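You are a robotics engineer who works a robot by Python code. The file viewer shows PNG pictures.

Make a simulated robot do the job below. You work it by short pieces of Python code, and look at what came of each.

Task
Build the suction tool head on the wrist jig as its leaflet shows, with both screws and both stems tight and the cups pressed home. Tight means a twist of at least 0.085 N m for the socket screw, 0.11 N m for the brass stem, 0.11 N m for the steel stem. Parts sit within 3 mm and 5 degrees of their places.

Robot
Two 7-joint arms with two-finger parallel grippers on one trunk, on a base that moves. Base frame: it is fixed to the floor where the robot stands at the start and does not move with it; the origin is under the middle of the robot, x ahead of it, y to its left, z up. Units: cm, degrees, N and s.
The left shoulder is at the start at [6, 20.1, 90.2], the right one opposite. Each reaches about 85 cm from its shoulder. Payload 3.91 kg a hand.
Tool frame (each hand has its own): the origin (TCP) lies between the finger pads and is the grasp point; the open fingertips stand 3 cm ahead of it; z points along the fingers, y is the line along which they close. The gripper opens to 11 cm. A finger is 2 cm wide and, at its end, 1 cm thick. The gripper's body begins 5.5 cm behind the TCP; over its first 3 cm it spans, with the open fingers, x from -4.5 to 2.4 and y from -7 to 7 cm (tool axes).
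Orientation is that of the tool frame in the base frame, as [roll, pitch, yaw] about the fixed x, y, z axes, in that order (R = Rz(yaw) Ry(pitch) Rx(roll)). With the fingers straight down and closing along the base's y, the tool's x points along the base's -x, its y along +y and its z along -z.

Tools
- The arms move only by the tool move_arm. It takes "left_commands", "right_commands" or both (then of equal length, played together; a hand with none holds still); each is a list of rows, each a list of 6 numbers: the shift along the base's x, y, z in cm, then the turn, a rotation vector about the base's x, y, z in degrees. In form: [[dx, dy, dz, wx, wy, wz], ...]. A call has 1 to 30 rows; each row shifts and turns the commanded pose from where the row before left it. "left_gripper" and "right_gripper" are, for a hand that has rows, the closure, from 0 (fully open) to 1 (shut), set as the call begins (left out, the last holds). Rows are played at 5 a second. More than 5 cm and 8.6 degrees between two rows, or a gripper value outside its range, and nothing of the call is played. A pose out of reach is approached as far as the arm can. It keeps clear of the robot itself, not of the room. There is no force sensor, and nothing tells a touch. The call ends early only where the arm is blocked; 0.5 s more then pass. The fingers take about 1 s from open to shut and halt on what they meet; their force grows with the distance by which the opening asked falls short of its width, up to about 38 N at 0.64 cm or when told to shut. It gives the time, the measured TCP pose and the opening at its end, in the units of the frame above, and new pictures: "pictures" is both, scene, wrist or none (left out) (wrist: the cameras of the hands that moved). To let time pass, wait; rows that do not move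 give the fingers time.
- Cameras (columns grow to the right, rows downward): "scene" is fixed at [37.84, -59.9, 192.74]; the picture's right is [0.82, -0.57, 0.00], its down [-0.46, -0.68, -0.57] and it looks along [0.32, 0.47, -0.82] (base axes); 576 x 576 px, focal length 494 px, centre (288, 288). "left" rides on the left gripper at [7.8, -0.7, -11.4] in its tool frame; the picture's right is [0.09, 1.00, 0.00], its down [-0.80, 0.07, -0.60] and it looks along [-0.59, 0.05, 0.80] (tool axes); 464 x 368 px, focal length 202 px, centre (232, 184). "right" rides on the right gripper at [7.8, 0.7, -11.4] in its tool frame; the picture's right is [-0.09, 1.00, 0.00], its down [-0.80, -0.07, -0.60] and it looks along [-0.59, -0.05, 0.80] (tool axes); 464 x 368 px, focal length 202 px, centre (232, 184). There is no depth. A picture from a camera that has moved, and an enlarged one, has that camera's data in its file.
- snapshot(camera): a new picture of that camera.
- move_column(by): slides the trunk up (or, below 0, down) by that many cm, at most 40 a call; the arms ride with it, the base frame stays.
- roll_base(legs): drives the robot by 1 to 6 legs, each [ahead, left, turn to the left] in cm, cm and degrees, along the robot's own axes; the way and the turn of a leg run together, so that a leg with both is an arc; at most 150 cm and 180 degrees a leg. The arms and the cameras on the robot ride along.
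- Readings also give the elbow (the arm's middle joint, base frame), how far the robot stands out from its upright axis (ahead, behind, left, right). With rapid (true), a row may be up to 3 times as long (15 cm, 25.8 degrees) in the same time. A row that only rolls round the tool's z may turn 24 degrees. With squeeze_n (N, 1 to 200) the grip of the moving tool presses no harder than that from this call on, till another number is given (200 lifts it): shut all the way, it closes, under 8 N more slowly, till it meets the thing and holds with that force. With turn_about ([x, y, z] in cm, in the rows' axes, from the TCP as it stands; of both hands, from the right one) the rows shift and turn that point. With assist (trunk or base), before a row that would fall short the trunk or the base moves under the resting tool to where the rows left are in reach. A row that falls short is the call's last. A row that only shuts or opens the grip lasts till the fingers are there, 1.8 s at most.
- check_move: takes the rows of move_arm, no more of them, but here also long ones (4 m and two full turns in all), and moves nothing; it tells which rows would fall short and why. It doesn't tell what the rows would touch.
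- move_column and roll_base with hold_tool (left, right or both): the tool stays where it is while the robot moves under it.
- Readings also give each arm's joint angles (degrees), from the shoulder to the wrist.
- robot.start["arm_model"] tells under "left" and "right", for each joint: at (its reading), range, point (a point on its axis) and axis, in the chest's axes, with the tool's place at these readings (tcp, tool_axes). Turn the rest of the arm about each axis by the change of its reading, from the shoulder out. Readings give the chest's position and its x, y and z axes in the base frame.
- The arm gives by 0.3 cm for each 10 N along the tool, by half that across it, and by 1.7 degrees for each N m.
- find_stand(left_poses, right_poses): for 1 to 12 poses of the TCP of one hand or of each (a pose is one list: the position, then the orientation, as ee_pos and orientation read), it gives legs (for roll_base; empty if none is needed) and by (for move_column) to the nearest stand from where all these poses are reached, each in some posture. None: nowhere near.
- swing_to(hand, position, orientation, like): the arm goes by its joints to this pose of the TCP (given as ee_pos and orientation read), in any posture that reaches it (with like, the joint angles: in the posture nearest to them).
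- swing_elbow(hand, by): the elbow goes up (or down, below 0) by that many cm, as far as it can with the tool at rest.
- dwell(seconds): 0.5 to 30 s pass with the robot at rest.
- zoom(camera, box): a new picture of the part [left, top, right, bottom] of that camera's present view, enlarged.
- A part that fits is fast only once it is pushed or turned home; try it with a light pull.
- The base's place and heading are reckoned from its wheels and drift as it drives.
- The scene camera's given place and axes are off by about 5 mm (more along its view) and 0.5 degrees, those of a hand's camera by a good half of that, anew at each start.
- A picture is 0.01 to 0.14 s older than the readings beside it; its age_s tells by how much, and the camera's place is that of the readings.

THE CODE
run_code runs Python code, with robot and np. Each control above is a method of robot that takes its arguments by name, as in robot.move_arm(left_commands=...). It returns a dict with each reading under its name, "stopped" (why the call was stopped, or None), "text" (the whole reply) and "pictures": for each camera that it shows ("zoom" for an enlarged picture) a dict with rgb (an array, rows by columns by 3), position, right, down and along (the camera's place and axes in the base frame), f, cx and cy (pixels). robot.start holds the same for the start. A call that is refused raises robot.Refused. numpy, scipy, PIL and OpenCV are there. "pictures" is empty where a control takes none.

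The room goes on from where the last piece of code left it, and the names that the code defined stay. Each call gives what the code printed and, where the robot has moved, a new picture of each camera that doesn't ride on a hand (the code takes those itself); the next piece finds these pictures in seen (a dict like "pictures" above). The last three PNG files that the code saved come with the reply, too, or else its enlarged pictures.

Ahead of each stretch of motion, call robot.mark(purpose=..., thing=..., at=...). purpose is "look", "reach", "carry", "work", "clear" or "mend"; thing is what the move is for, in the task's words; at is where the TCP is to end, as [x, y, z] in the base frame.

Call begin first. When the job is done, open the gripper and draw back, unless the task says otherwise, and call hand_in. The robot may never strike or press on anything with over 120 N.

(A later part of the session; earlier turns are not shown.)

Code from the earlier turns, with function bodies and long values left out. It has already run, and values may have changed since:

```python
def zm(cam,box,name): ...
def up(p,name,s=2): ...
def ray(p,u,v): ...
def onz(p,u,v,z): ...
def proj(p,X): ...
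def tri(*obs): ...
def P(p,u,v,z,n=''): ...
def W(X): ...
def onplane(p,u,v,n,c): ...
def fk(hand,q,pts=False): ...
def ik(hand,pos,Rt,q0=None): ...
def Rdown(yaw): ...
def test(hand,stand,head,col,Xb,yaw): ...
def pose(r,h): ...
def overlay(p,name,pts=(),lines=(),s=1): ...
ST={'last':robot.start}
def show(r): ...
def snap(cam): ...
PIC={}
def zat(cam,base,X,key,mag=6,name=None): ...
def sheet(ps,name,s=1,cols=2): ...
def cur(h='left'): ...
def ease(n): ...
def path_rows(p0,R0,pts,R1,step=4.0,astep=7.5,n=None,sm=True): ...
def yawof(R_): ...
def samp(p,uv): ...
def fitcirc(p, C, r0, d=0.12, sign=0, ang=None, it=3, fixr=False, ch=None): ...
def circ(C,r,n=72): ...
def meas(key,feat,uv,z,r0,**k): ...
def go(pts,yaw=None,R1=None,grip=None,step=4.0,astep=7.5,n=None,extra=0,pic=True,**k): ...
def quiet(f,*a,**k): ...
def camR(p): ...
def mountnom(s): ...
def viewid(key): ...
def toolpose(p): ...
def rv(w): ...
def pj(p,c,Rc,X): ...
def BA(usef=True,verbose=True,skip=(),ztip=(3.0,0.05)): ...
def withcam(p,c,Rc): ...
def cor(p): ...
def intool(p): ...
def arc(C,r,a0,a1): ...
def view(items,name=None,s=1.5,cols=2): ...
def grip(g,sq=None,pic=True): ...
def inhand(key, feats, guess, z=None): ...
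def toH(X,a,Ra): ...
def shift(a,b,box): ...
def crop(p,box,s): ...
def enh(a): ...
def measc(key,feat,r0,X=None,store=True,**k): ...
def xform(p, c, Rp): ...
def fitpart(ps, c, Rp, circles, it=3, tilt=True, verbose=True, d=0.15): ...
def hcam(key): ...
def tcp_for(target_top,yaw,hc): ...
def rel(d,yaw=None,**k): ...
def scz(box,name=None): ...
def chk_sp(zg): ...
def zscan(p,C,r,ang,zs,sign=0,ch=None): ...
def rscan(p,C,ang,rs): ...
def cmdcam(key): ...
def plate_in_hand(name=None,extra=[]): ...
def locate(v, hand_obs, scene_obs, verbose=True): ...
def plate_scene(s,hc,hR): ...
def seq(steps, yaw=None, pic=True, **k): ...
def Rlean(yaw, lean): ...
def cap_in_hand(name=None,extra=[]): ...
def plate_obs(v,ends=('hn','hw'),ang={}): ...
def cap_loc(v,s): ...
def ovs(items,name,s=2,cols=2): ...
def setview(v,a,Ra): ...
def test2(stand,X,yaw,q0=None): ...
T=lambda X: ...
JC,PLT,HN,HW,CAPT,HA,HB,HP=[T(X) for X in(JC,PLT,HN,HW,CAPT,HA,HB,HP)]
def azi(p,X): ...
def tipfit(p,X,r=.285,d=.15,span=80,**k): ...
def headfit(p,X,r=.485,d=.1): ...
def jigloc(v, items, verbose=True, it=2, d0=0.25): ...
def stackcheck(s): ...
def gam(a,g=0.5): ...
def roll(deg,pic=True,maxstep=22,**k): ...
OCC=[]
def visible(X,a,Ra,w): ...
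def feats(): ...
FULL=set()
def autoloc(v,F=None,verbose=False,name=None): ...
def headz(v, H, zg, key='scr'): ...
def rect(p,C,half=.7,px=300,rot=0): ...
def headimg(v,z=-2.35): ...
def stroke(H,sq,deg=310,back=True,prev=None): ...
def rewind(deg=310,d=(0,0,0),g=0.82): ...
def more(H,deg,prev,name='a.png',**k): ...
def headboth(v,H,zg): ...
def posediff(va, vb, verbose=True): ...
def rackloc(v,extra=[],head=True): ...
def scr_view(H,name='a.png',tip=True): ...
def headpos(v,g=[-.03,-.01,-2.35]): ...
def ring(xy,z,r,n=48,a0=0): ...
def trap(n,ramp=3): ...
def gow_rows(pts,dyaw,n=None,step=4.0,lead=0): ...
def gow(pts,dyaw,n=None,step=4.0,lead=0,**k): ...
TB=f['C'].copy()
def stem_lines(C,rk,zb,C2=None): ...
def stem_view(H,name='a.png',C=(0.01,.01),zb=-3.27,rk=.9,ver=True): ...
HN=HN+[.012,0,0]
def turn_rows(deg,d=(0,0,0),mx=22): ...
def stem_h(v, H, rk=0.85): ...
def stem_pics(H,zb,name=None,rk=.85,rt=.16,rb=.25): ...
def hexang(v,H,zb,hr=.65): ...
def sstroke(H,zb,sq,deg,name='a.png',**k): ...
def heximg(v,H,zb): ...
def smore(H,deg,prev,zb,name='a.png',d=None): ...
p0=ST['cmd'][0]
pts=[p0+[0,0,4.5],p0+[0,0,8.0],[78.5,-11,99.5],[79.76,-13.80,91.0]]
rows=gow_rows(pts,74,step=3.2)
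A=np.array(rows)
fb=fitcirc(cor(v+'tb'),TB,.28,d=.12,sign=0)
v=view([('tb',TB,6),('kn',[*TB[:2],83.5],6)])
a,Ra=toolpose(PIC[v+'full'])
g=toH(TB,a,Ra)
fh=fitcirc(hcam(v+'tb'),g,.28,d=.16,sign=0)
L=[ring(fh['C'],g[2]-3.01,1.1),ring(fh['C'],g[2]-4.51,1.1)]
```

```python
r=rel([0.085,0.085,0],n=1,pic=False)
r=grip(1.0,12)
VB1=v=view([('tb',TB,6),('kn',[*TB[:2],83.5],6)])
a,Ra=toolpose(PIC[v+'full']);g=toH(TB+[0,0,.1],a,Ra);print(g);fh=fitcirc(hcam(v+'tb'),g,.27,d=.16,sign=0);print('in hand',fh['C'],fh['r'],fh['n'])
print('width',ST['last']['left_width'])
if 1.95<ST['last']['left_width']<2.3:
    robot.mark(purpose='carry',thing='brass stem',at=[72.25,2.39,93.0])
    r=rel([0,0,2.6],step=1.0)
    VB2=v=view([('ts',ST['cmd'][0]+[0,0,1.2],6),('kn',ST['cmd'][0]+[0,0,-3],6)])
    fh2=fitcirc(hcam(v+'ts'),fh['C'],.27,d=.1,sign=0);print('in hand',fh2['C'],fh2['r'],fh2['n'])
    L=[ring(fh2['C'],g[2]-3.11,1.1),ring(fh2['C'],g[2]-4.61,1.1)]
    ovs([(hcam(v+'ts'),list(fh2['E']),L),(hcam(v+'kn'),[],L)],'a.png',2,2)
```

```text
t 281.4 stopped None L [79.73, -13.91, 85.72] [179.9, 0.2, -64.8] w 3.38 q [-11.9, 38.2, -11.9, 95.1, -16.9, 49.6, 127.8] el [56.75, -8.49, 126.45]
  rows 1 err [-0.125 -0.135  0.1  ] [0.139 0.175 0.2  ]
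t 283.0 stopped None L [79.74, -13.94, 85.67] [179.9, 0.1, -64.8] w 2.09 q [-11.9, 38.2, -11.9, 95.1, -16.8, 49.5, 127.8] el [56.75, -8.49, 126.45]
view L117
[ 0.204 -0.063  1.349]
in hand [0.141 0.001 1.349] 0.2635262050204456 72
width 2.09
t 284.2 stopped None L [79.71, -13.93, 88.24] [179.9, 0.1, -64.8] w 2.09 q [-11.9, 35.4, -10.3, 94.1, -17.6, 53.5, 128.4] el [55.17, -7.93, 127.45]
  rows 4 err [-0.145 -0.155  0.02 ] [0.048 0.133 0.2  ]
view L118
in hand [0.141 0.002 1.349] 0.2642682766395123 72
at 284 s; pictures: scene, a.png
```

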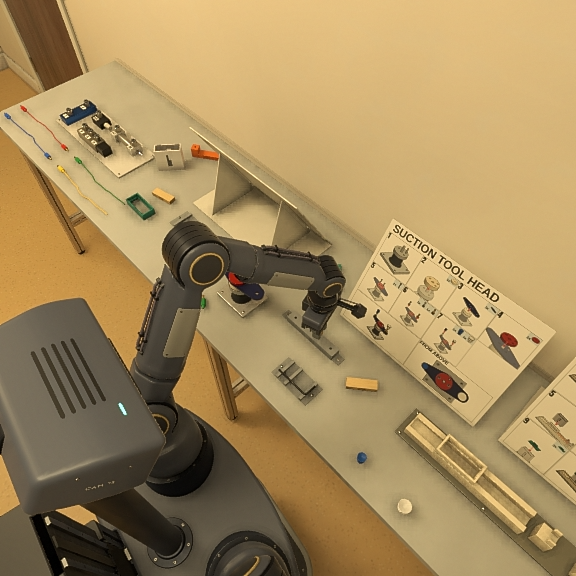

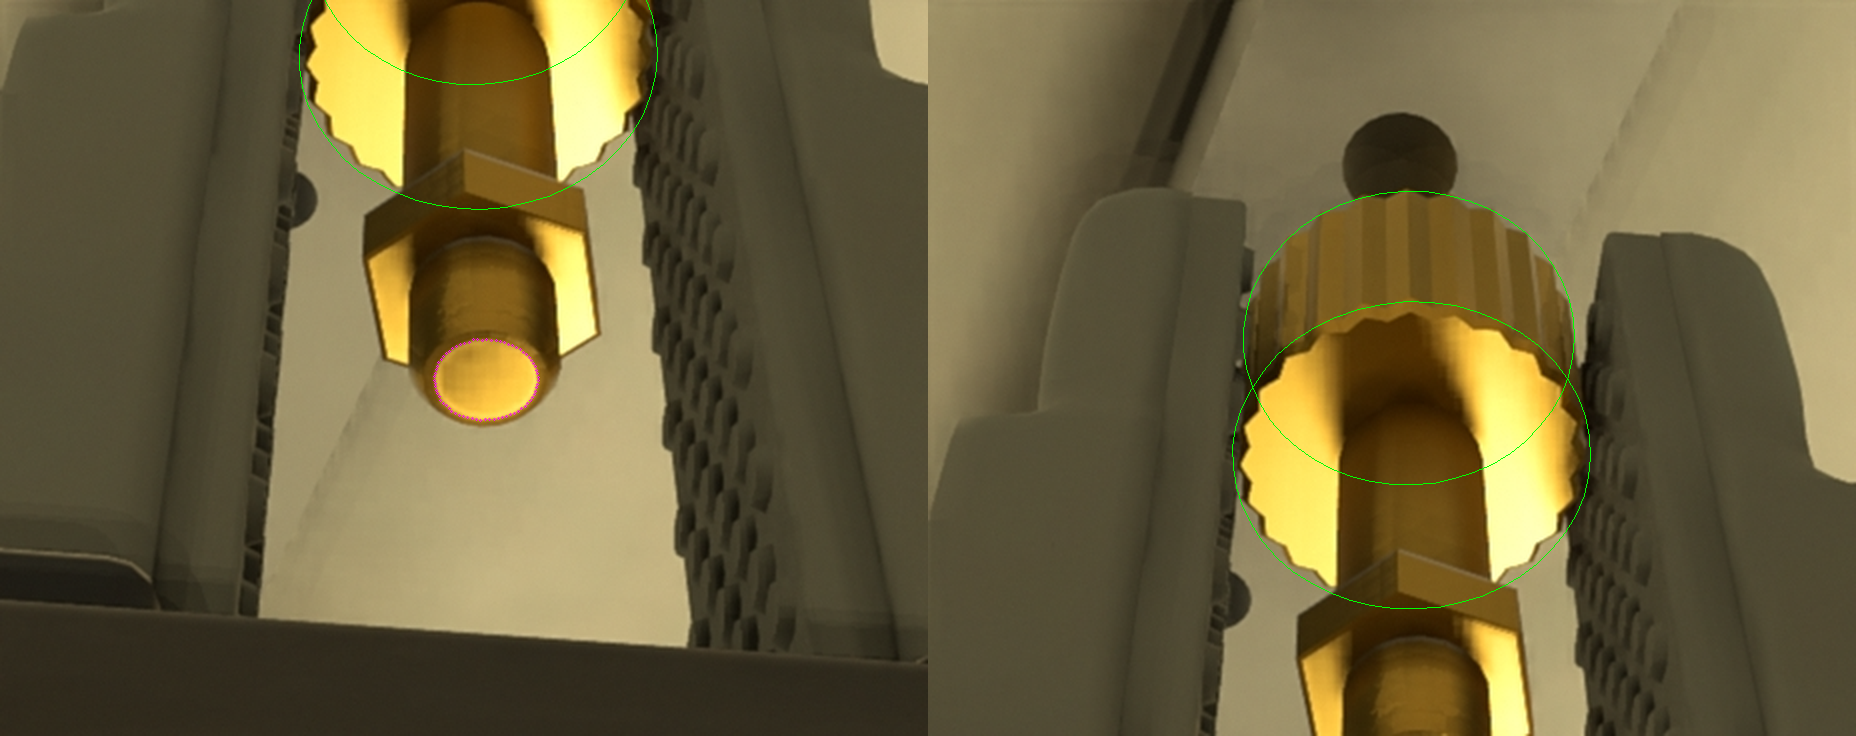

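```python
def stem_lines(C,rk,zb,C2=None):
    rt,rb=(.27,.4) if rk>1 else (.16,.25)
    return [ring(C,zb,rk),ring(C,zb+1.5,rk),ring(C,zb+1.5,.45),ring(C,zb+4.61,rt),ring(C,zb+3.85,rb)]
CB=(0.15,0.002);ZB=-3.28
p0=ST['cmd'][0];off=rv([0,0,180])@np.array([CB[0],CB[1],0])
pts=[p0+[0,0,8.3],[73.2,0.3,97.5],[HW[0]-off[0],HW[1]+.05,95.3]]
rows=gow_rows(pts,65,step=3.0);A=np.array(rows);print(np.c_[p0+np.cumsum(A[:,:3],0),A[:,5]].round(1))
print(robot.check_move(left_commands=rows+[[0,0,-2.6,0,0,0],[0,0,0,0,0,-110],[0,0,0,0,0,-110],[0,0,0,0,0,-105]])['text'][:400])
r=gow(pts,65,step=3.0)
v,B=stem_view(HW,C=CB,zb=ZB,rk=1.1)
```

```text
[[ 79.9 -13.8  88.9   1.8]
 [ 79.9 -13.8  91.    4.4]
 [ 79.7 -13.5  93.7   7. ]
 [ 79.  -11.9  95.7   7.7]
 [ 77.9  -9.5  96.6   7.7]
 [ 76.7  -7.1  97.    7.7]
 [ 75.5  -4.6  97.1   7.7]
 [ 74.4  -2.1  97.1   7.7]
 [ 73.2   0.4  96.8   7. ]
 [ 72.6   2.   95.8   4.4]
 [ 72.4   2.4  95.3   1.8]]
every row is in reach
t 287.0 stopped None L [72.52, 2.5, 95.2] [-179.8, -0.1, 0.3] w 2.09 q [-9.5, 17.1, -29.9, 98.1, -12.2, 60.7, 165.9] el [45.83, -4.39, 130.83]
  rows 11 err [ 0.121  0.056 -0.1  ] [ 0.2   -0.099  0.3  ]
view L119
c [0.006 0.003 0.   ] 72 72 0.006
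p [-0.003 -0.006  0.   ] 71 72 0.013
rim [ 0.009 -0.005  0.   ] 113 115 0.008
hw [-0.002  0.003  0.   ] 45 72 0.004
tool [72.482  2.414 95.271] -cmd [ 0.083 -0.03  -0.029] res [-0.3  0.4  0.7  0.2  0.1  0.2  0.2  0.3 -0.4 -0.2 -0.1  0.3  0.2 -0.1]
tool-hole [0.233 0.02  6.021] knurl bottom-hole [0.087 0.026 2.741] tilt [ 0.136 -0.062  0.251]
at 287 s; pictures: scene, a.png
```

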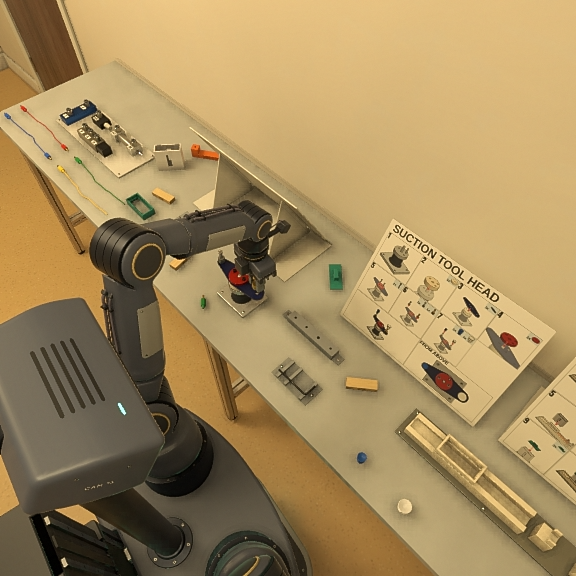

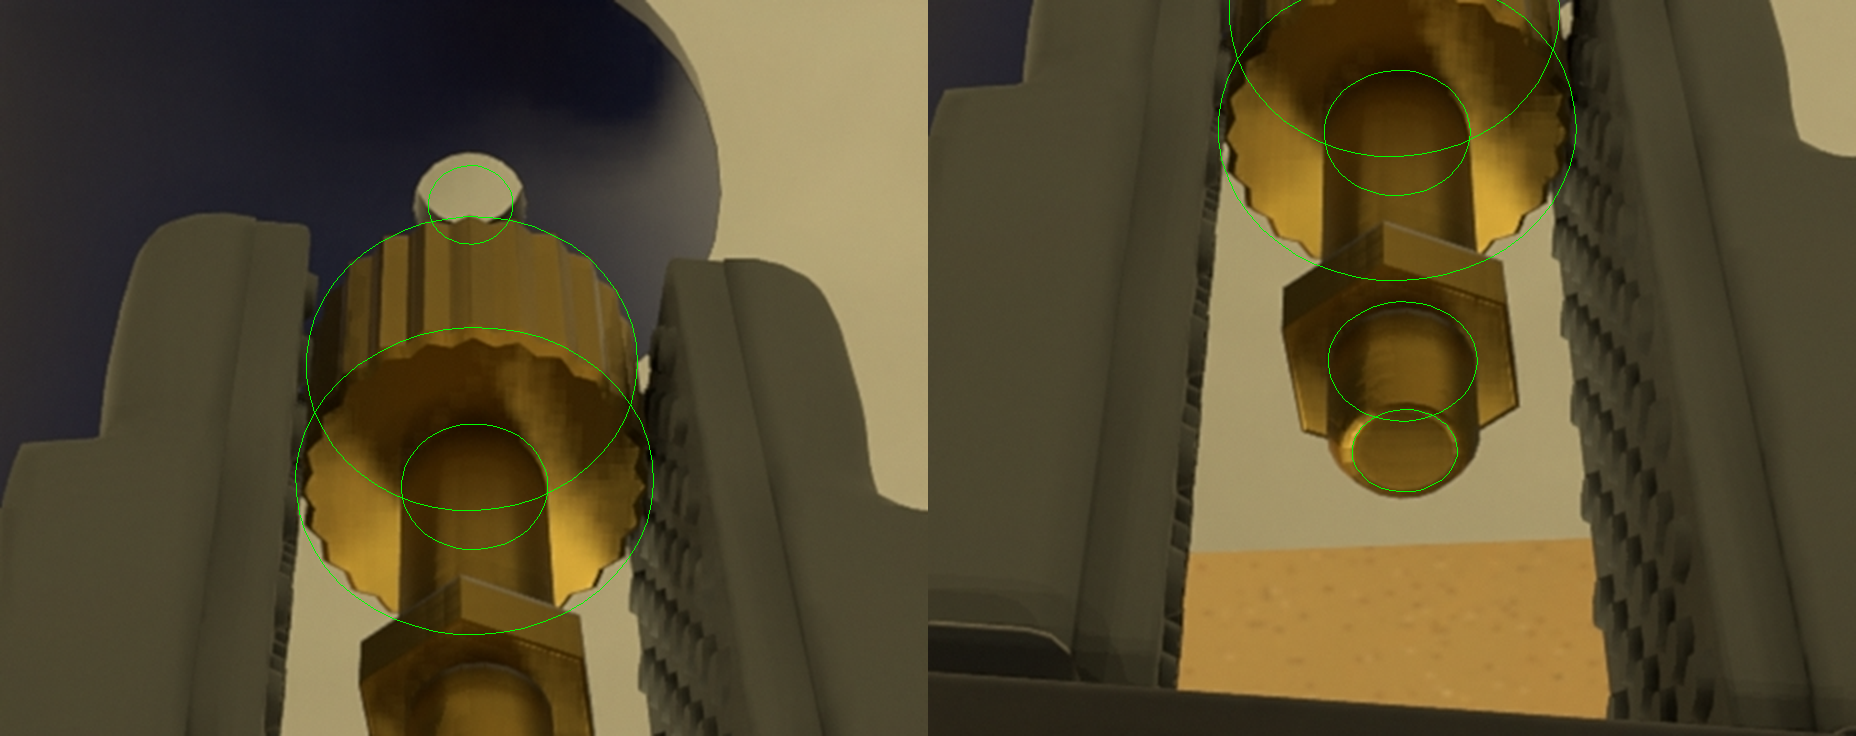

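```python
FULL.add('w')
r=rel([-0.06,-0.02,-1.72],n=3)
v,B=stem_view(HW,C=CB,zb=ZB,rk=1.1)
```

```text
t 288.0 stopped None L [72.22, 2.3, 93.59] [-179.8, -0.1, 0.3] w 2.09 q [-8.7, 18.4, -30.0, 99.9, -11.8, 57.6, 165.6] el [46.78, -4.5, 130.77]
  rows 3 err [-0.119 -0.124  0.01 ] [ 0.2   -0.099  0.3  ]
view L120
c [0.002 0.004 0.   ] 72 72 0.004
p [-0.004 -0.004  0.   ] 72 72 0.008
rim [0.004 0.001 0.   ] 111 113 0.009
tool [72.32   2.293 93.555] -cmd [-0.018 -0.131 -0.025] res [ 0.5  0.2 -0.1  0.  -0.   0.   0.3  0.1 -0.3 -0.3  0.   0.1]
tool-hole [ 0.072 -0.101  4.305] knurl bottom-hole [-0.075 -0.095  1.025] tilt [ 0.138 -0.065  0.225]
at 288 s; pictures: scene, a.png
```

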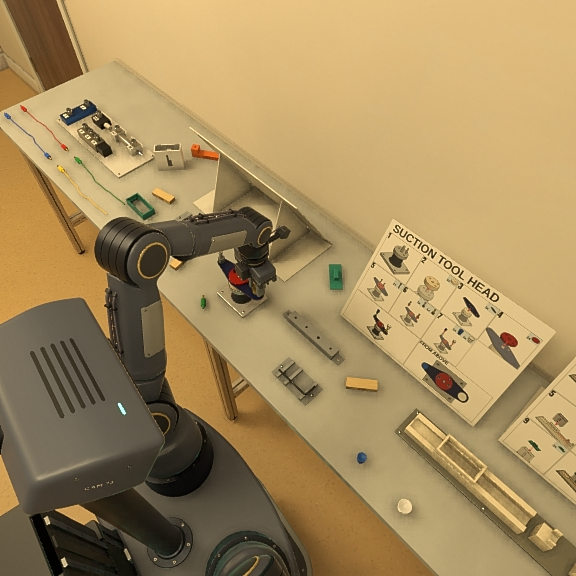

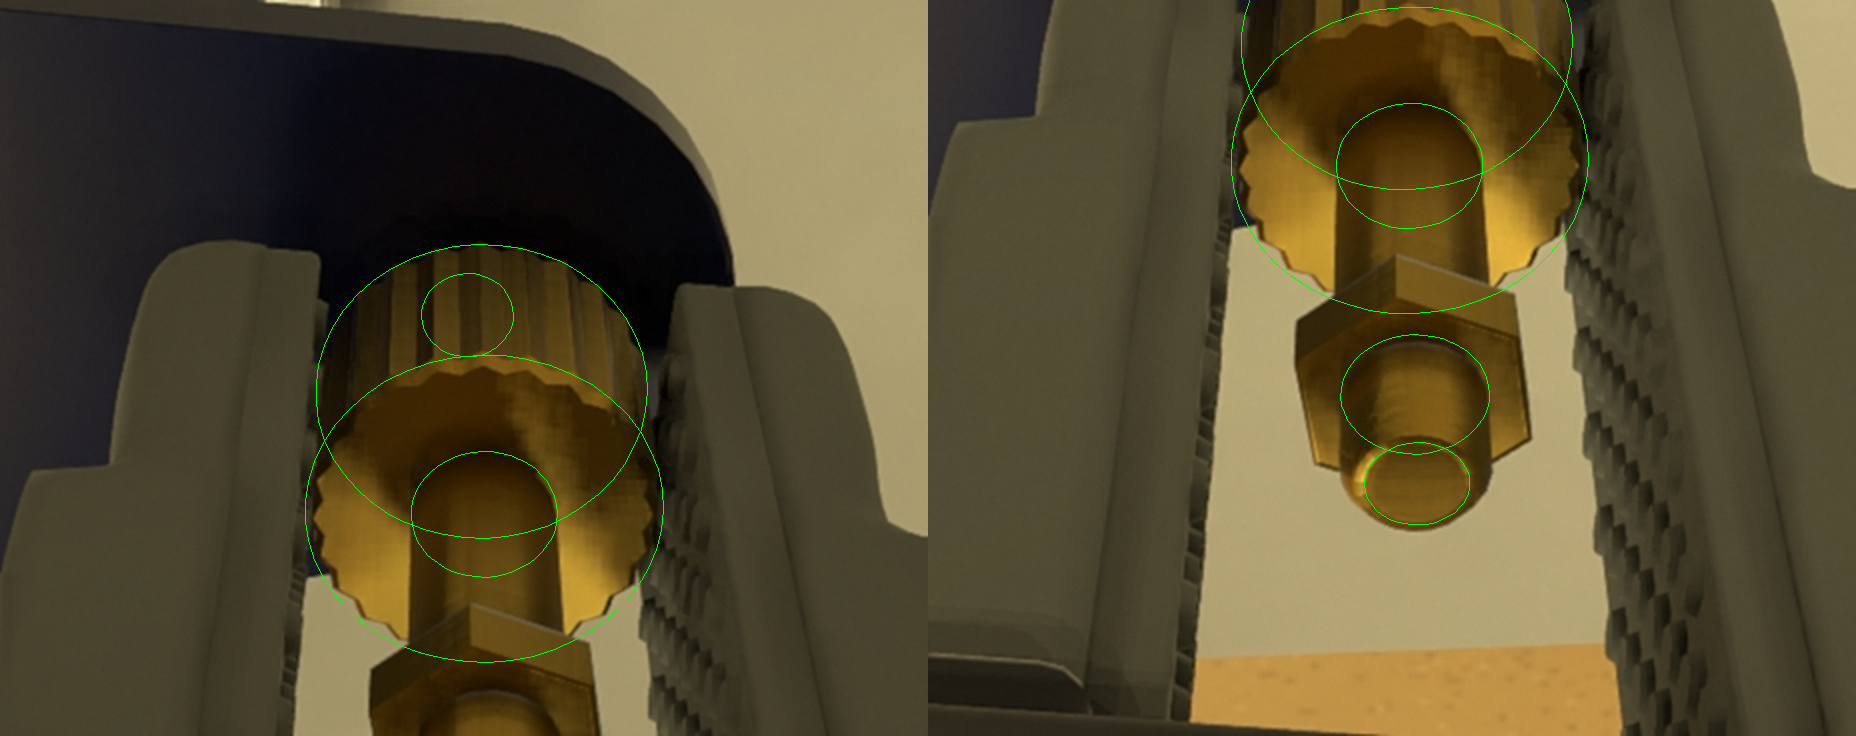

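```python
r=rel([0.06,0.08,-0.24],n=2)
v,B=stem_view(HW,C=CB,zb=ZB,rk=1.1)
```

```text
t 288.5 stopped None L [72.35, 2.43, 93.36] [-179.9, -0.1, 0.2] w 2.09 q [-8.5, 18.8, -29.9, 99.7, -11.6, 57.4, 165.4] el [46.73, -4.33, 130.58]
  rows 2 err [-0.049 -0.074  0.02 ] [ 0.1 -0.1  0.2]
view L121
c [0.008 0.003 0.   ] 72 72 0.004
p [-0.008 -0.003  0.   ] 68 72 0.013
rim [ 0.008 -0.001  0.   ] 110 113 0.009
tool [72.436  2.344 93.396] -cmd [ 0.037 -0.16   0.056] res [ 0.2  0.3  0.3  0.1  0.   0.1  0.2  0.4 -0.3 -0.5  0.   0.2]
tool-hole [ 0.187 -0.05   4.146] knurl bottom-hole [ 0.041 -0.046  0.866] tilt [ 0.112 -0.06   0.153]
at 289 s; pictures: scene, a.png
```

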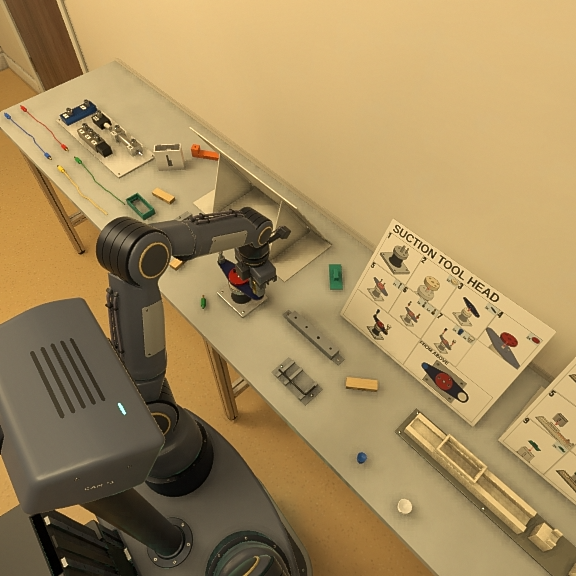

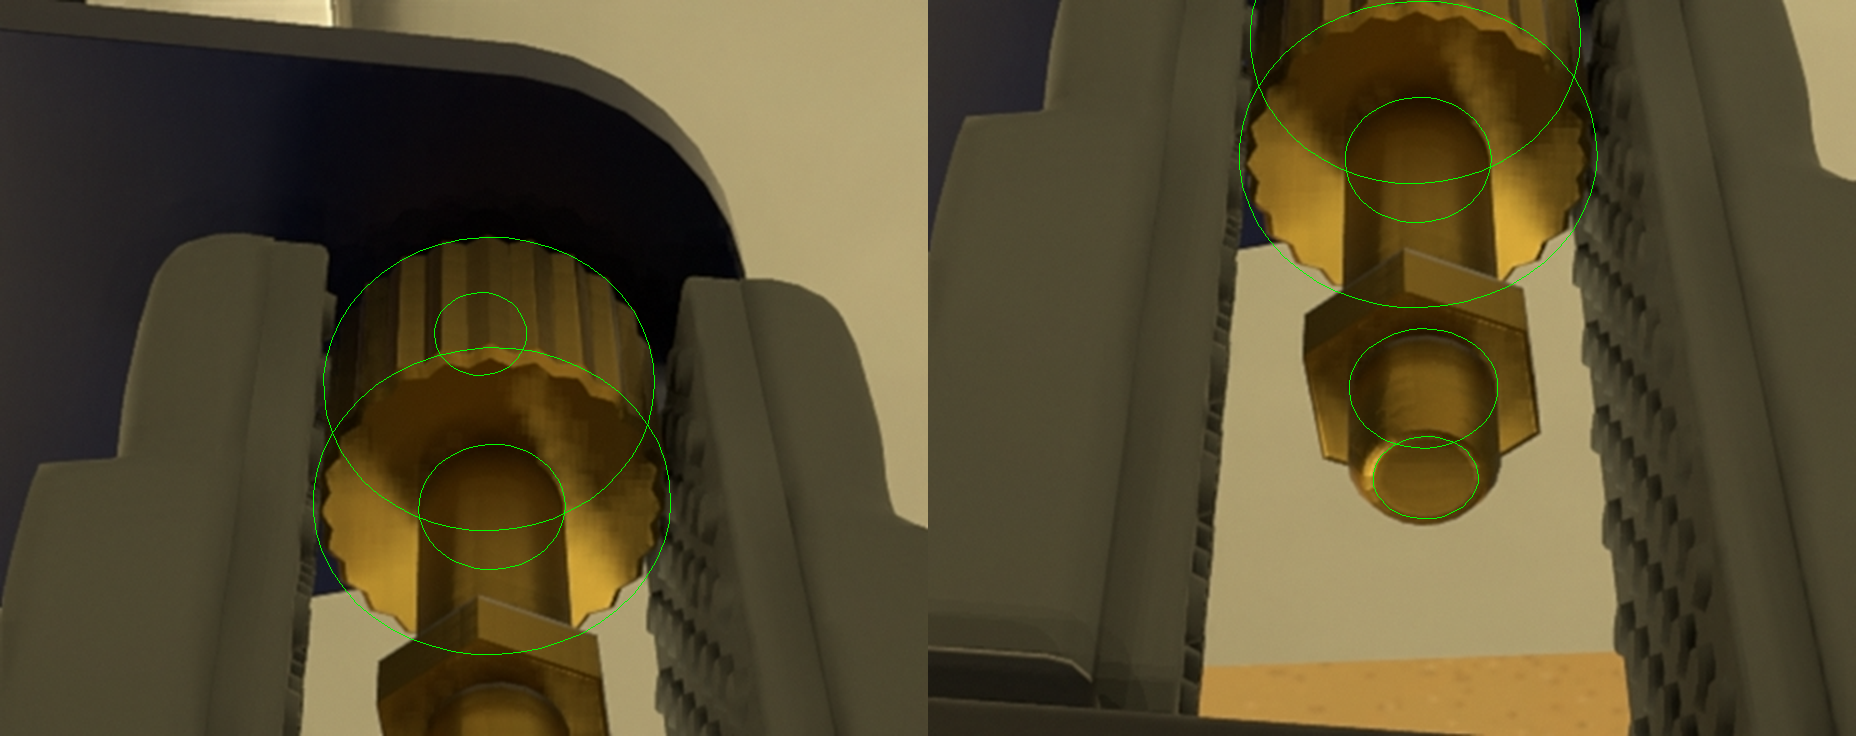

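```python
r=seq([[-0.03,0.035,-0.12],[0,0,-0.2],[0,0,-0.2]])
v,B=stem_view(HW,C=CB,zb=ZB,rk=1.1)
off=ST['cmd'][1]@Rdown(0).T@np.array([CB[0],CB[1],0])
try: print(robot.check_move(left_commands=[[0,0,0,0,0,-20.]]*2,turn_about=[float(x) for x in off])['text'][:300])
except Exception as e: print('E',e)
```

```text
t 289.4 stopped None L [72.34, 2.36, 93.12] [-179.9, -0.1, 0.2] w 2.09 q [-8.2, 19.1, -30.0, 100.0, -11.5, 56.7, 165.2] el [46.79, -4.34, 130.53]
  rows 3 err [-0.029 -0.179  0.3  ] [ 0.1 -0.1  0.2]
view L122
c [0.005 0.003 0.   ] 72 72 0.004
p [-0.005 -0.004  0.   ] 72 72 0.01
rim [ 0.006 -0.     0.   ] 110 113 0.01
tool [72.361  2.406 93.051] -cmd [-0.007 -0.133  0.231] res [-0.   0.5  0.4  0.1  0.   0.1  0.3  0.3 -0.3 -0.3  0.   0.2]
tool-hole [0.113 0.012 3.801] knurl bottom-hole [-0.034  0.016  0.521] tilt [ 0.11  -0.058  0.205]
every row is in reach
at 289 s; pictures: scene, a.png
```

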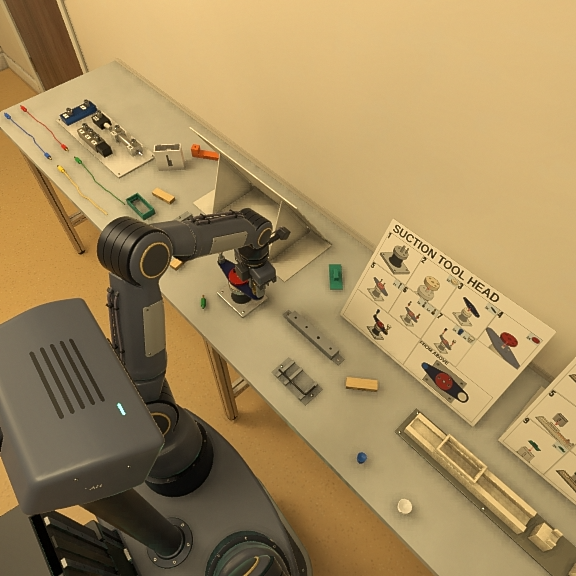

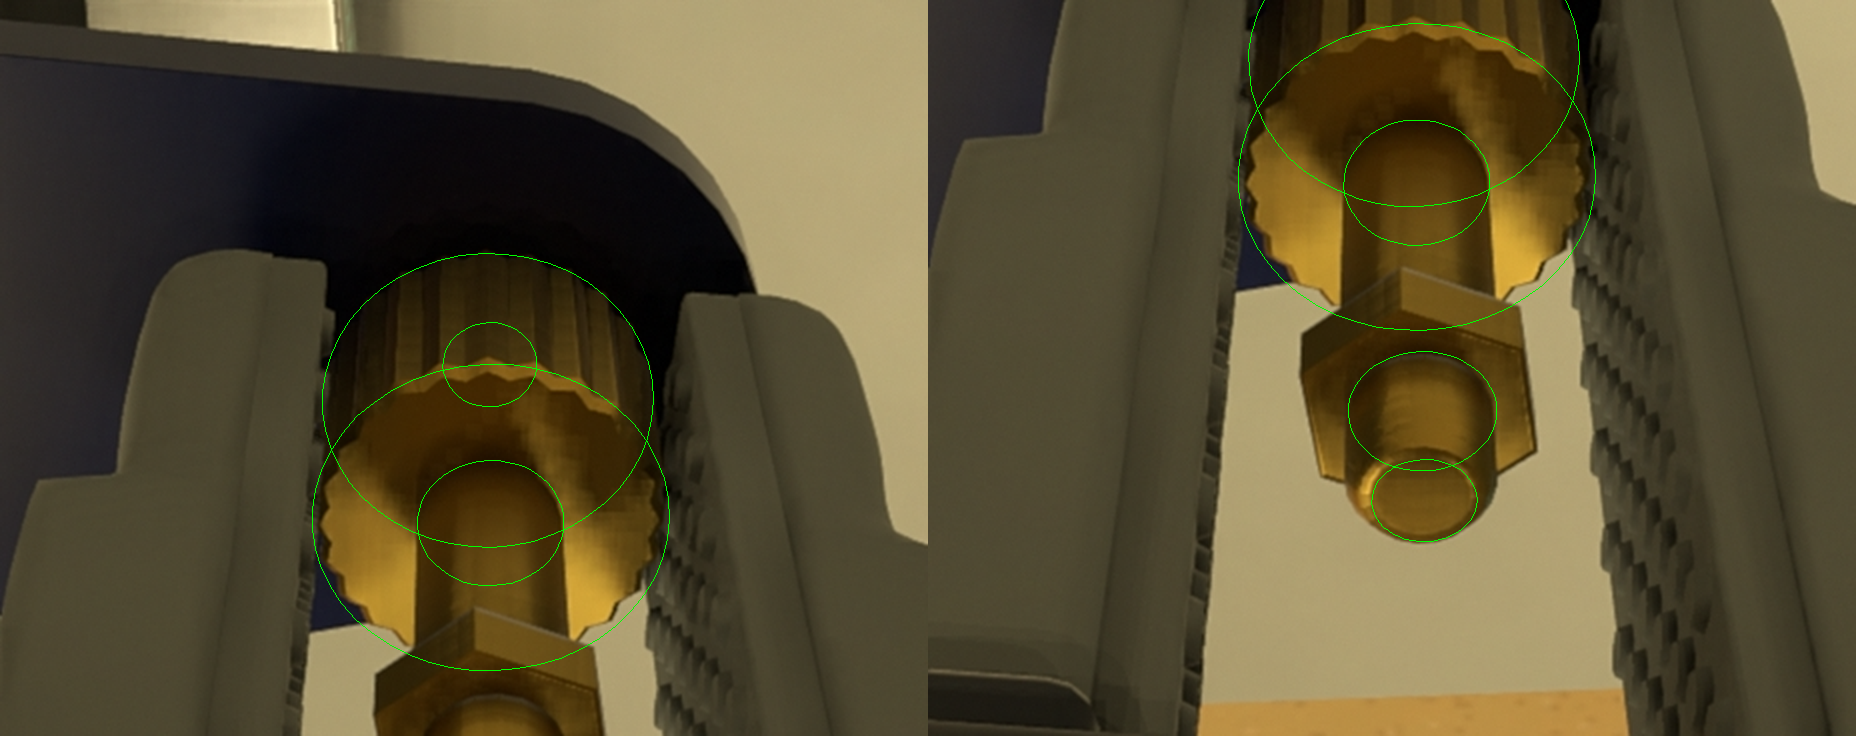

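```python
robot.mark(purpose='work',thing='brass stem',at=[72.25,2.45,92.8])
CB=(0.125,0.002)
off=ST['cmd'][1]@Rdown(0).T@np.array([CB[0],CB[1],0])
st=turn_rows(-320,(0.0,-0.07,0.0),mx=18)
try:
    r=seq(st,turn_about=[float(x) for x in off])
    ST['cmd']=(ST['cmd'][0]+off-rv([0,0,-320])@off,ST['cmd'][1]);print('turned about the stem',ST['cmd'][0])
except robot.Refused as e:
    print('refused',e)
    st=turn_rows(-320,(off[0]*.8,-0.07+off[1]*.8,0.0),mx=18);r=seq(st)
v,B=stem_view(HW,C=CB,zb=ZB,rk=1.1)
```

```text
t 294.2 stopped None L [72.26, 2.56, 92.83] [-179.9, 0.1, 39.9] w 2.09 q [32.7, 18.2, 20.7, 100.1, -29.9, 61.5, -140.1] el [44.88, 2.64, 128.43]
  rows 21 err [-0.109  0.091  0.01 ] [ 0.012  0.141 -0.1  ]
turned about the stem [72.338  2.549 92.82 ]
view L123
c [ 0.01  -0.001  0.   ] 72 72 0.004
p [-0.004  0.     0.   ] 72 72 0.012
rim [-0.015  0.002  0.   ] 64 120 0.015
tool [72.335  2.48  92.824] -cmd [-0.003 -0.069  0.004] res [ 0.   0.2  0.3  0.1  0.   0.  -0.5  0.5  0.2 -0.2  0.4 -0.4]
tool-hole [0.087 0.086 3.574] knurl bottom-hole [-0.011  0.008  0.294] tilt [ 0.076  0.064 -0.071]
at 294 s; pictures: scene, a.png
```

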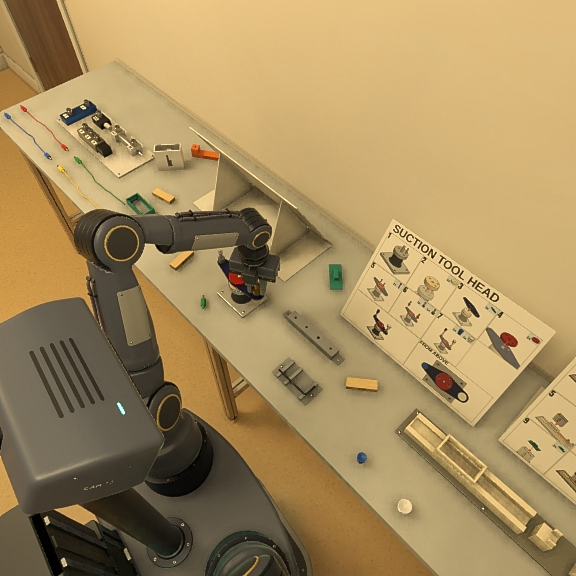

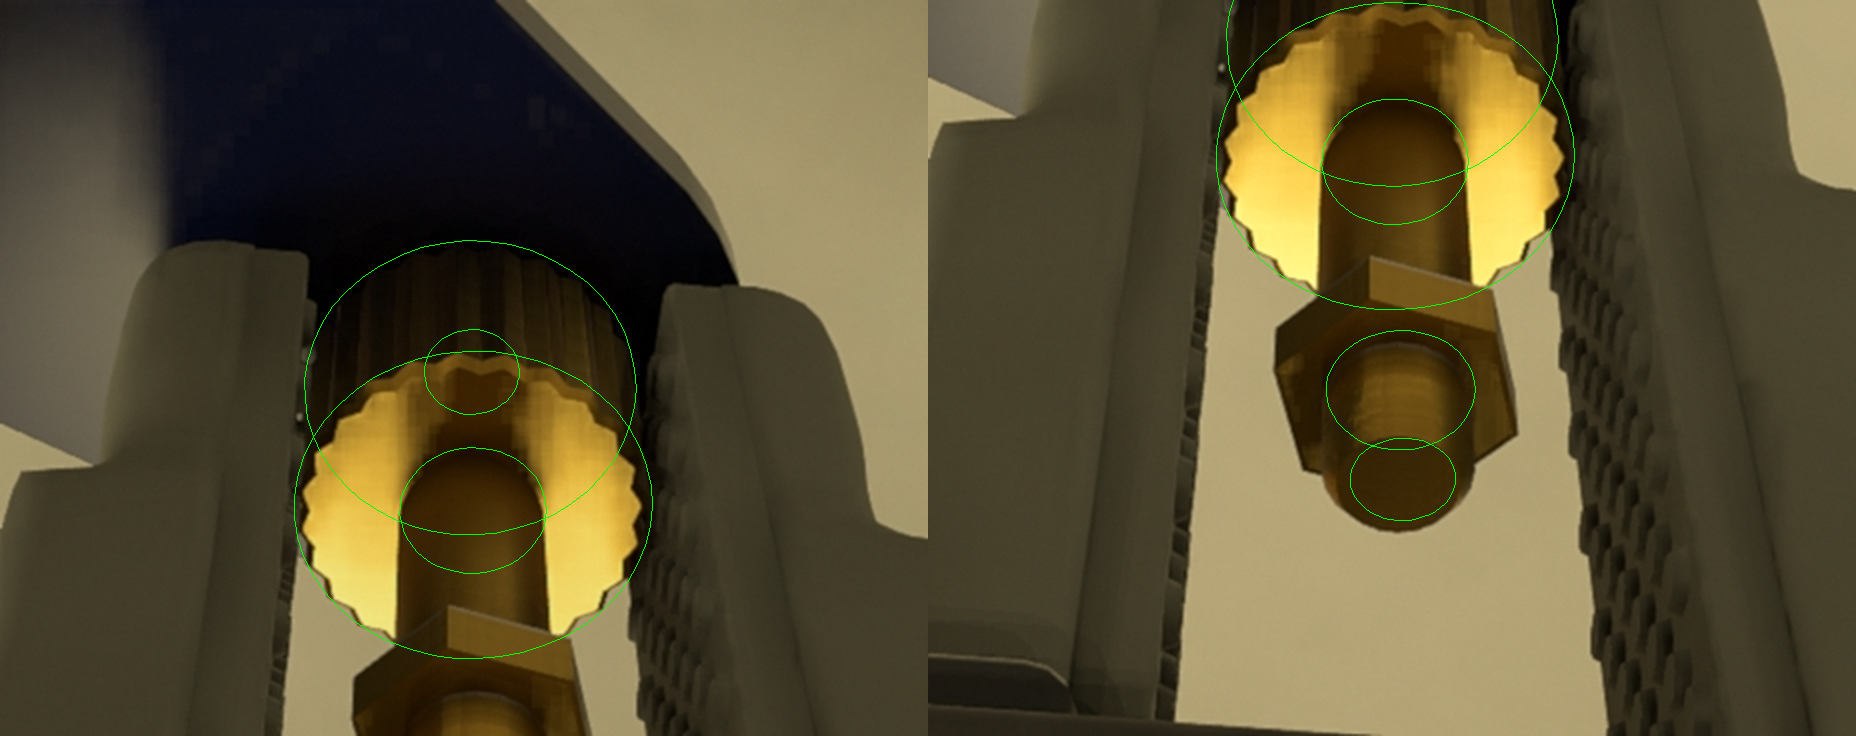

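```python
def stem_pics(H,zb,name=None,rk=1.1,rt=.27,rb=.4):
    v=view([('kn',H+[0,0,zb+.8],6),('ts',H+[0,0,zb+3.6],6)]);a,Ra=autoloc(v)
    L=[ring(H,H[2]+zb,rk),ring(H,H[2]+zb+1.5,rk),ring(H,H[2]+zb+4.61,rt)]
    p=cor(v+'ts');C=H+[0,0,zb+4.45];az=azi(p,C)
    f=fitcirc(p,C,.4,d=.2,sign=1,ch=[0,.3,1],ang=az+180+np.arange(-50,51,4),fixr=True)
    dv=f['C']-C;u=np.array([np.cos(np.radians(az)),np.sin(np.radians(az)),0]);tn=np.linalg.norm((p['position']-C)[:2])/(p['position'][2]-C[2])
    print(v,'tool-hole',a-H,'yaw lag',round((yawof(Ra)-yawof(ST['cmd'][1])+180)%360-180,2),'gap from tip',round(zb-dv@u/tn,3),'side',round(float(np.cross(u,dv)[2]),3))
    if name:ovs([(cor(v+'kn'),[],L),(p,list(f['E']),L)],name,2,2)
    return v
tgt=np.array([HW[0]-.02,HW[1]+.09,92.66])
r=rewind(320,d=tgt-ST['cmd'][0],g=0.72)
va=stem_pics(HW,.38,'a.png')
```

```text
t 294.9 stopped None L [72.26, 2.31, 92.72] [-179.8, 0.0, 40.1] w 3.1 q [32.6, 18.3, 20.6, 100.3, -29.9, 61.3, -139.5] el [44.93, 2.5, 128.18]
t 298.7 stopped None L [72.14, 2.37, 92.77] [180.0, 0.2, 0.3] w 3.1 q [-8.3, 19.4, -30.3, 100.3, -11.1, 56.5, 164.9] el [47.25, -4.36, 130.46]
  rows 17 err [-0.089 -0.114  0.11 ] [-0.001  0.2    0.3  ]
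view L124
L124 tool-hole [-0.022 -0.079  3.49 ] yaw lag 0.21 gap from tip 0.467 side 0.004
at 299 s; pictures: scene, a.png
```

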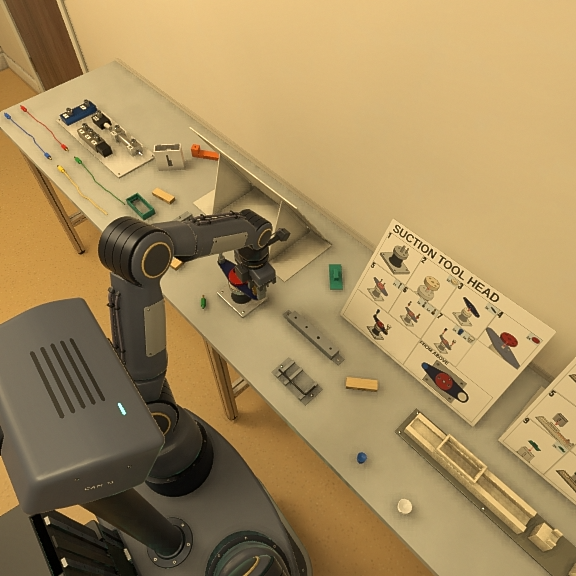

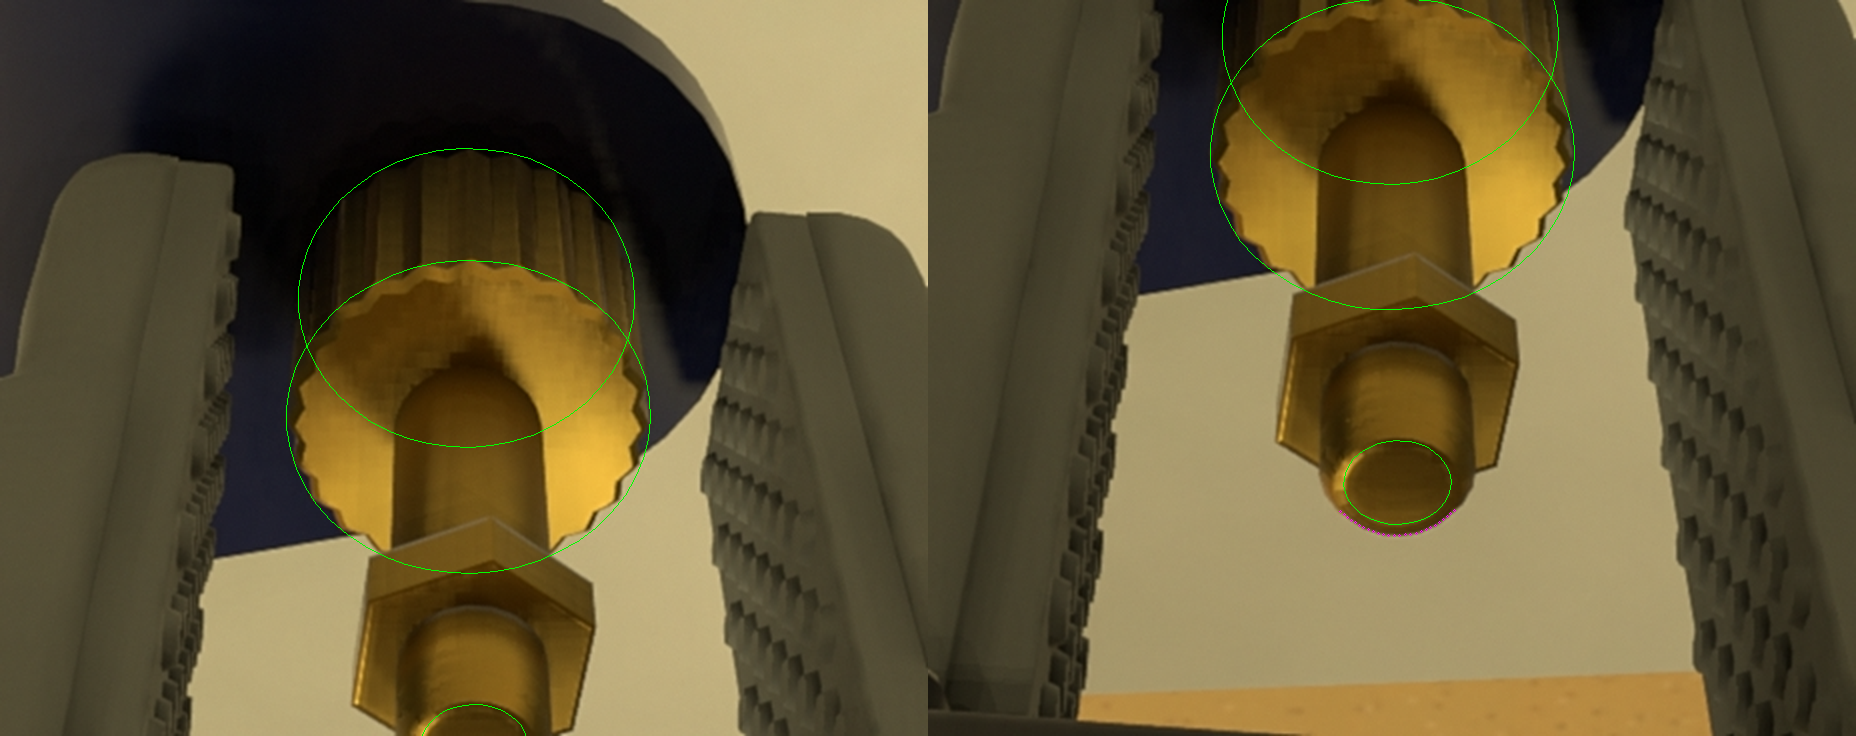

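```python
def sstroke(H,zb,sq,deg,name='a.png'):
    grip(1.0,sq);v0=stem_pics(H,zb)
    roll(-deg);z1=max(zb-deg/3600,0.05);v1=stem_pics(H,z1)
    sheet([heximg(v0,H,zb),heximg(v1,H,z1)],name,1.1,4);return v0,v1
v0,v1=sstroke(HW,.42,14,330)
```

```text
t 300.4 stopped None L [72.19, 2.49, 92.78] [179.9, -0.1, 0.2] w 2.11 q [-8.2, 19.1, -30.3, 100.5, -11.0, 56.2, 164.7] el [47.18, -4.45, 130.63]
view L125
L125 tool-hole [-0.024  0.008  3.487] yaw lag 0.16 gap from tip 0.458 side 0.002
t 304.4 stopped None L [72.18, 2.37, 92.63] [-179.6, 0.1, 29.7] w 2.11 q [33.6, 18.5, 21.9, 100.5, -30.7, 61.4, -149.4] el [44.89, 2.51, 128.27]
  rows 18 err [-0.049 -0.114 -0.03 ] [ 0.297  0.286 -0.3  ]
view L126
L126 tool-hole [-0.02  -0.017  3.39 ] yaw lag -0.17 gap from tip 0.358 side 0.018
at 304 s; pictures: scene, a.png
```

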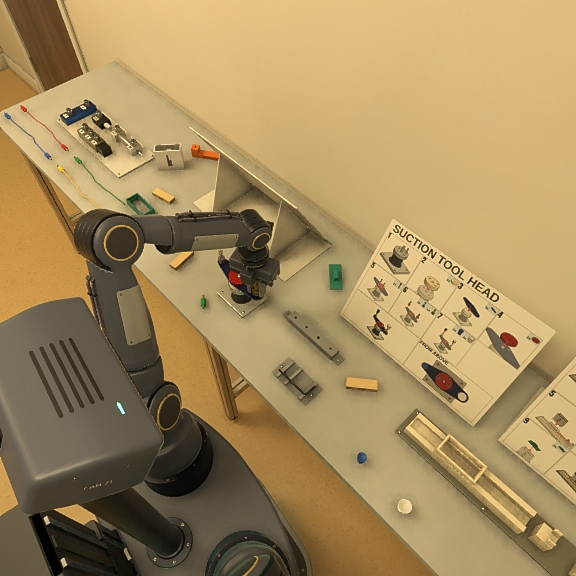

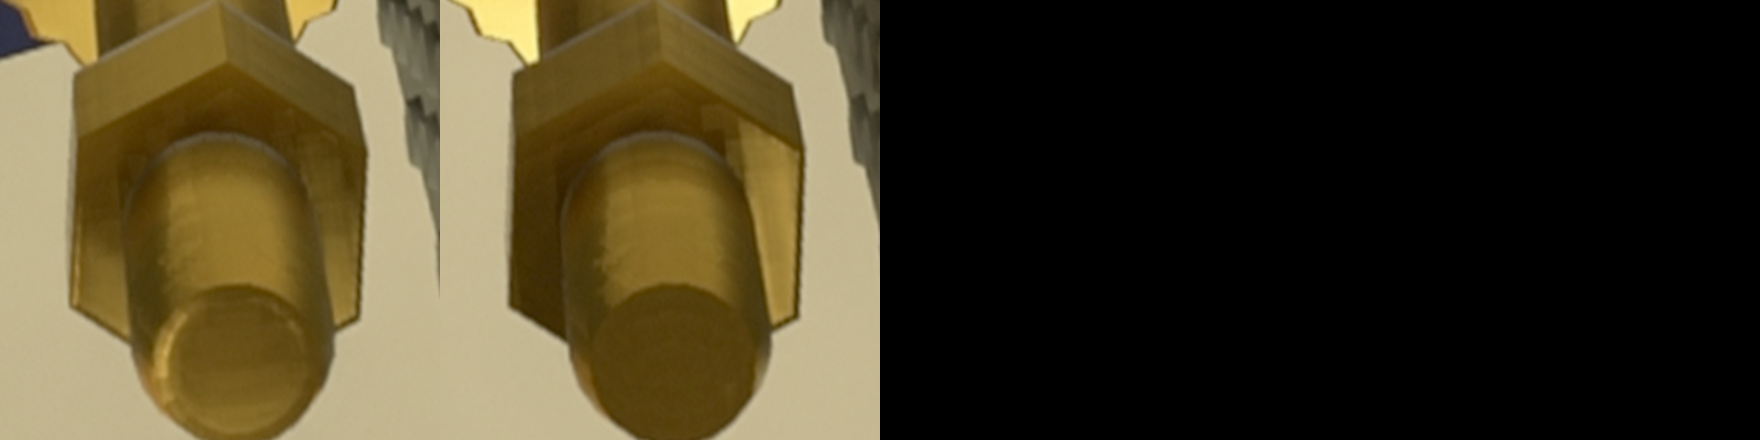

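```python
rewind(330,d=(0,0,-0.08),g=0.72)
v0,v1=sstroke(HW,.33,14,330)
```

```text
t 304.9 stopped None L [72.3, 2.34, 92.63] [-180.0, 0.0, 29.9] w 3.09 q [33.7, 18.4, 22.0, 100.5, -30.4, 61.1, -149.4] el [44.99, 2.56, 128.15]
t 309.0 stopped None L [72.27, 2.42, 92.6] [180.0, 0.1, -0.2] w 3.09 q [-8.2, 19.4, -30.4, 100.4, -11.0, 56.1, 164.6] el [47.46, -4.47, 130.8]
  rows 18 err [ 0.041 -0.064  0.02 ] [ 0.   0.1 -0.2]
t 310.5 stopped None L [72.26, 2.44, 92.58] [-179.9, 0.2, -0.2] w 2.1 q [-8.3, 19.5, -30.4, 100.4, -11.1, 56.2, 164.7] el [47.46, -4.47, 130.8]
view L127
L127 tool-hole [ 0.019 -0.005  3.359] yaw lag -0.02 gap from tip 0.377 side 0.006
t 314.6 stopped None L [72.2, 2.34, 92.49] [-179.8, 0.0, 29.8] w 2.1 q [33.9, 18.3, 22.2, 100.7, -30.8, 61.1, -149.3] el [44.85, 2.31, 128.34]
  rows 18 err [-0.029 -0.144 -0.09 ] [ 0.173  0.1   -0.2  ]
view L128
L128 tool-hole [ 0.018 -0.001  3.298] yaw lag -0.13 gap from tip 0.282 side 0.005
at 315 s; pictures: scene, a.png
```

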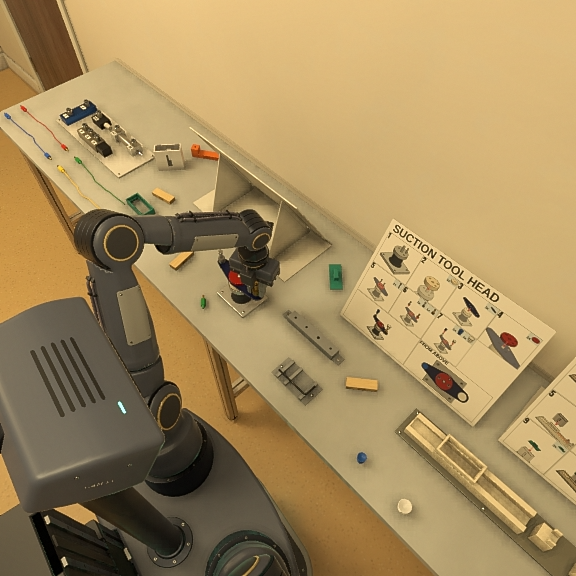

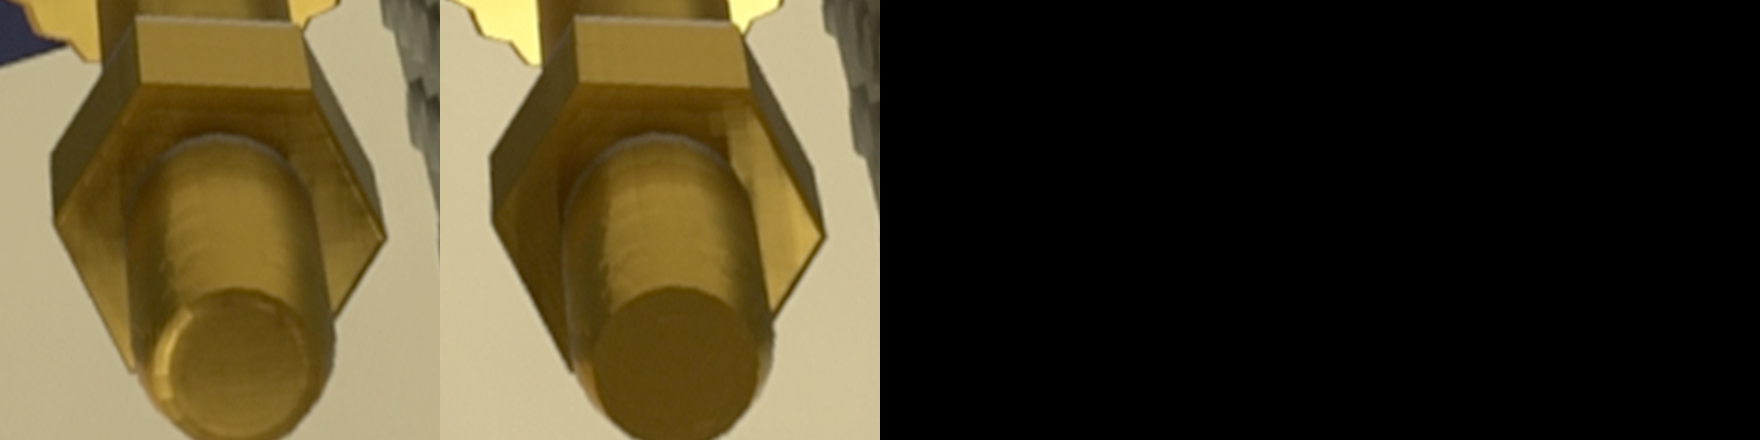

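```python
rewind(330,d=(0,0,-0.03),g=0.72)
w0,w1=sstroke(HW,.24,20,255)
```

```text
t 315.5 stopped None L [72.11, 2.17, 92.82] [-179.7, 0.0, 30.0] w 3.13 q [33.7, 18.1, 22.2, 100.7, -30.6, 61.5, -148.9] el [44.15, 2.41, 128.4]
t 319.7 stopped None L [72.15, 2.22, 92.61] [179.9, 0.1, 0.3] w 3.13 q [-8.2, 19.4, -30.5, 100.6, -10.7, 55.9, 164.5] el [47.37, -4.48, 130.7]
  rows 18 err [-0.079 -0.264  0.06 ] [-0.1  0.1  0.3]
t 320.9 stopped None L [72.14, 2.4, 92.57] [-180.0, 0.2, 0.3] w 2.07 q [-8.3, 19.5, -30.6, 100.7, -10.8, 55.9, 164.6] el [47.37, -4.48, 130.7]
view L129
L129 tool-hole [-0.038 -0.02   3.319] yaw lag 0.28 gap from tip 0.271 side -0.03
t 324.1 stopped None L [72.12, 2.38, 92.54] [-179.9, -0.1, 105.1] w 2.06 q [25.3, 17.7, 11.3, 100.7, -26.9, 59.6, -77.2] el [45.09, 1.13, 129.1]
  rows 14 err [-0.109 -0.104 -0.01 ] [0.071 0.123 0.1  ]
view L130
L130 tool-hole [-0.019 -0.042  3.23 ] yaw lag 0.11 gap from tip 0.157 side 0.045
at 324 s; pictures: scene, a.png
```

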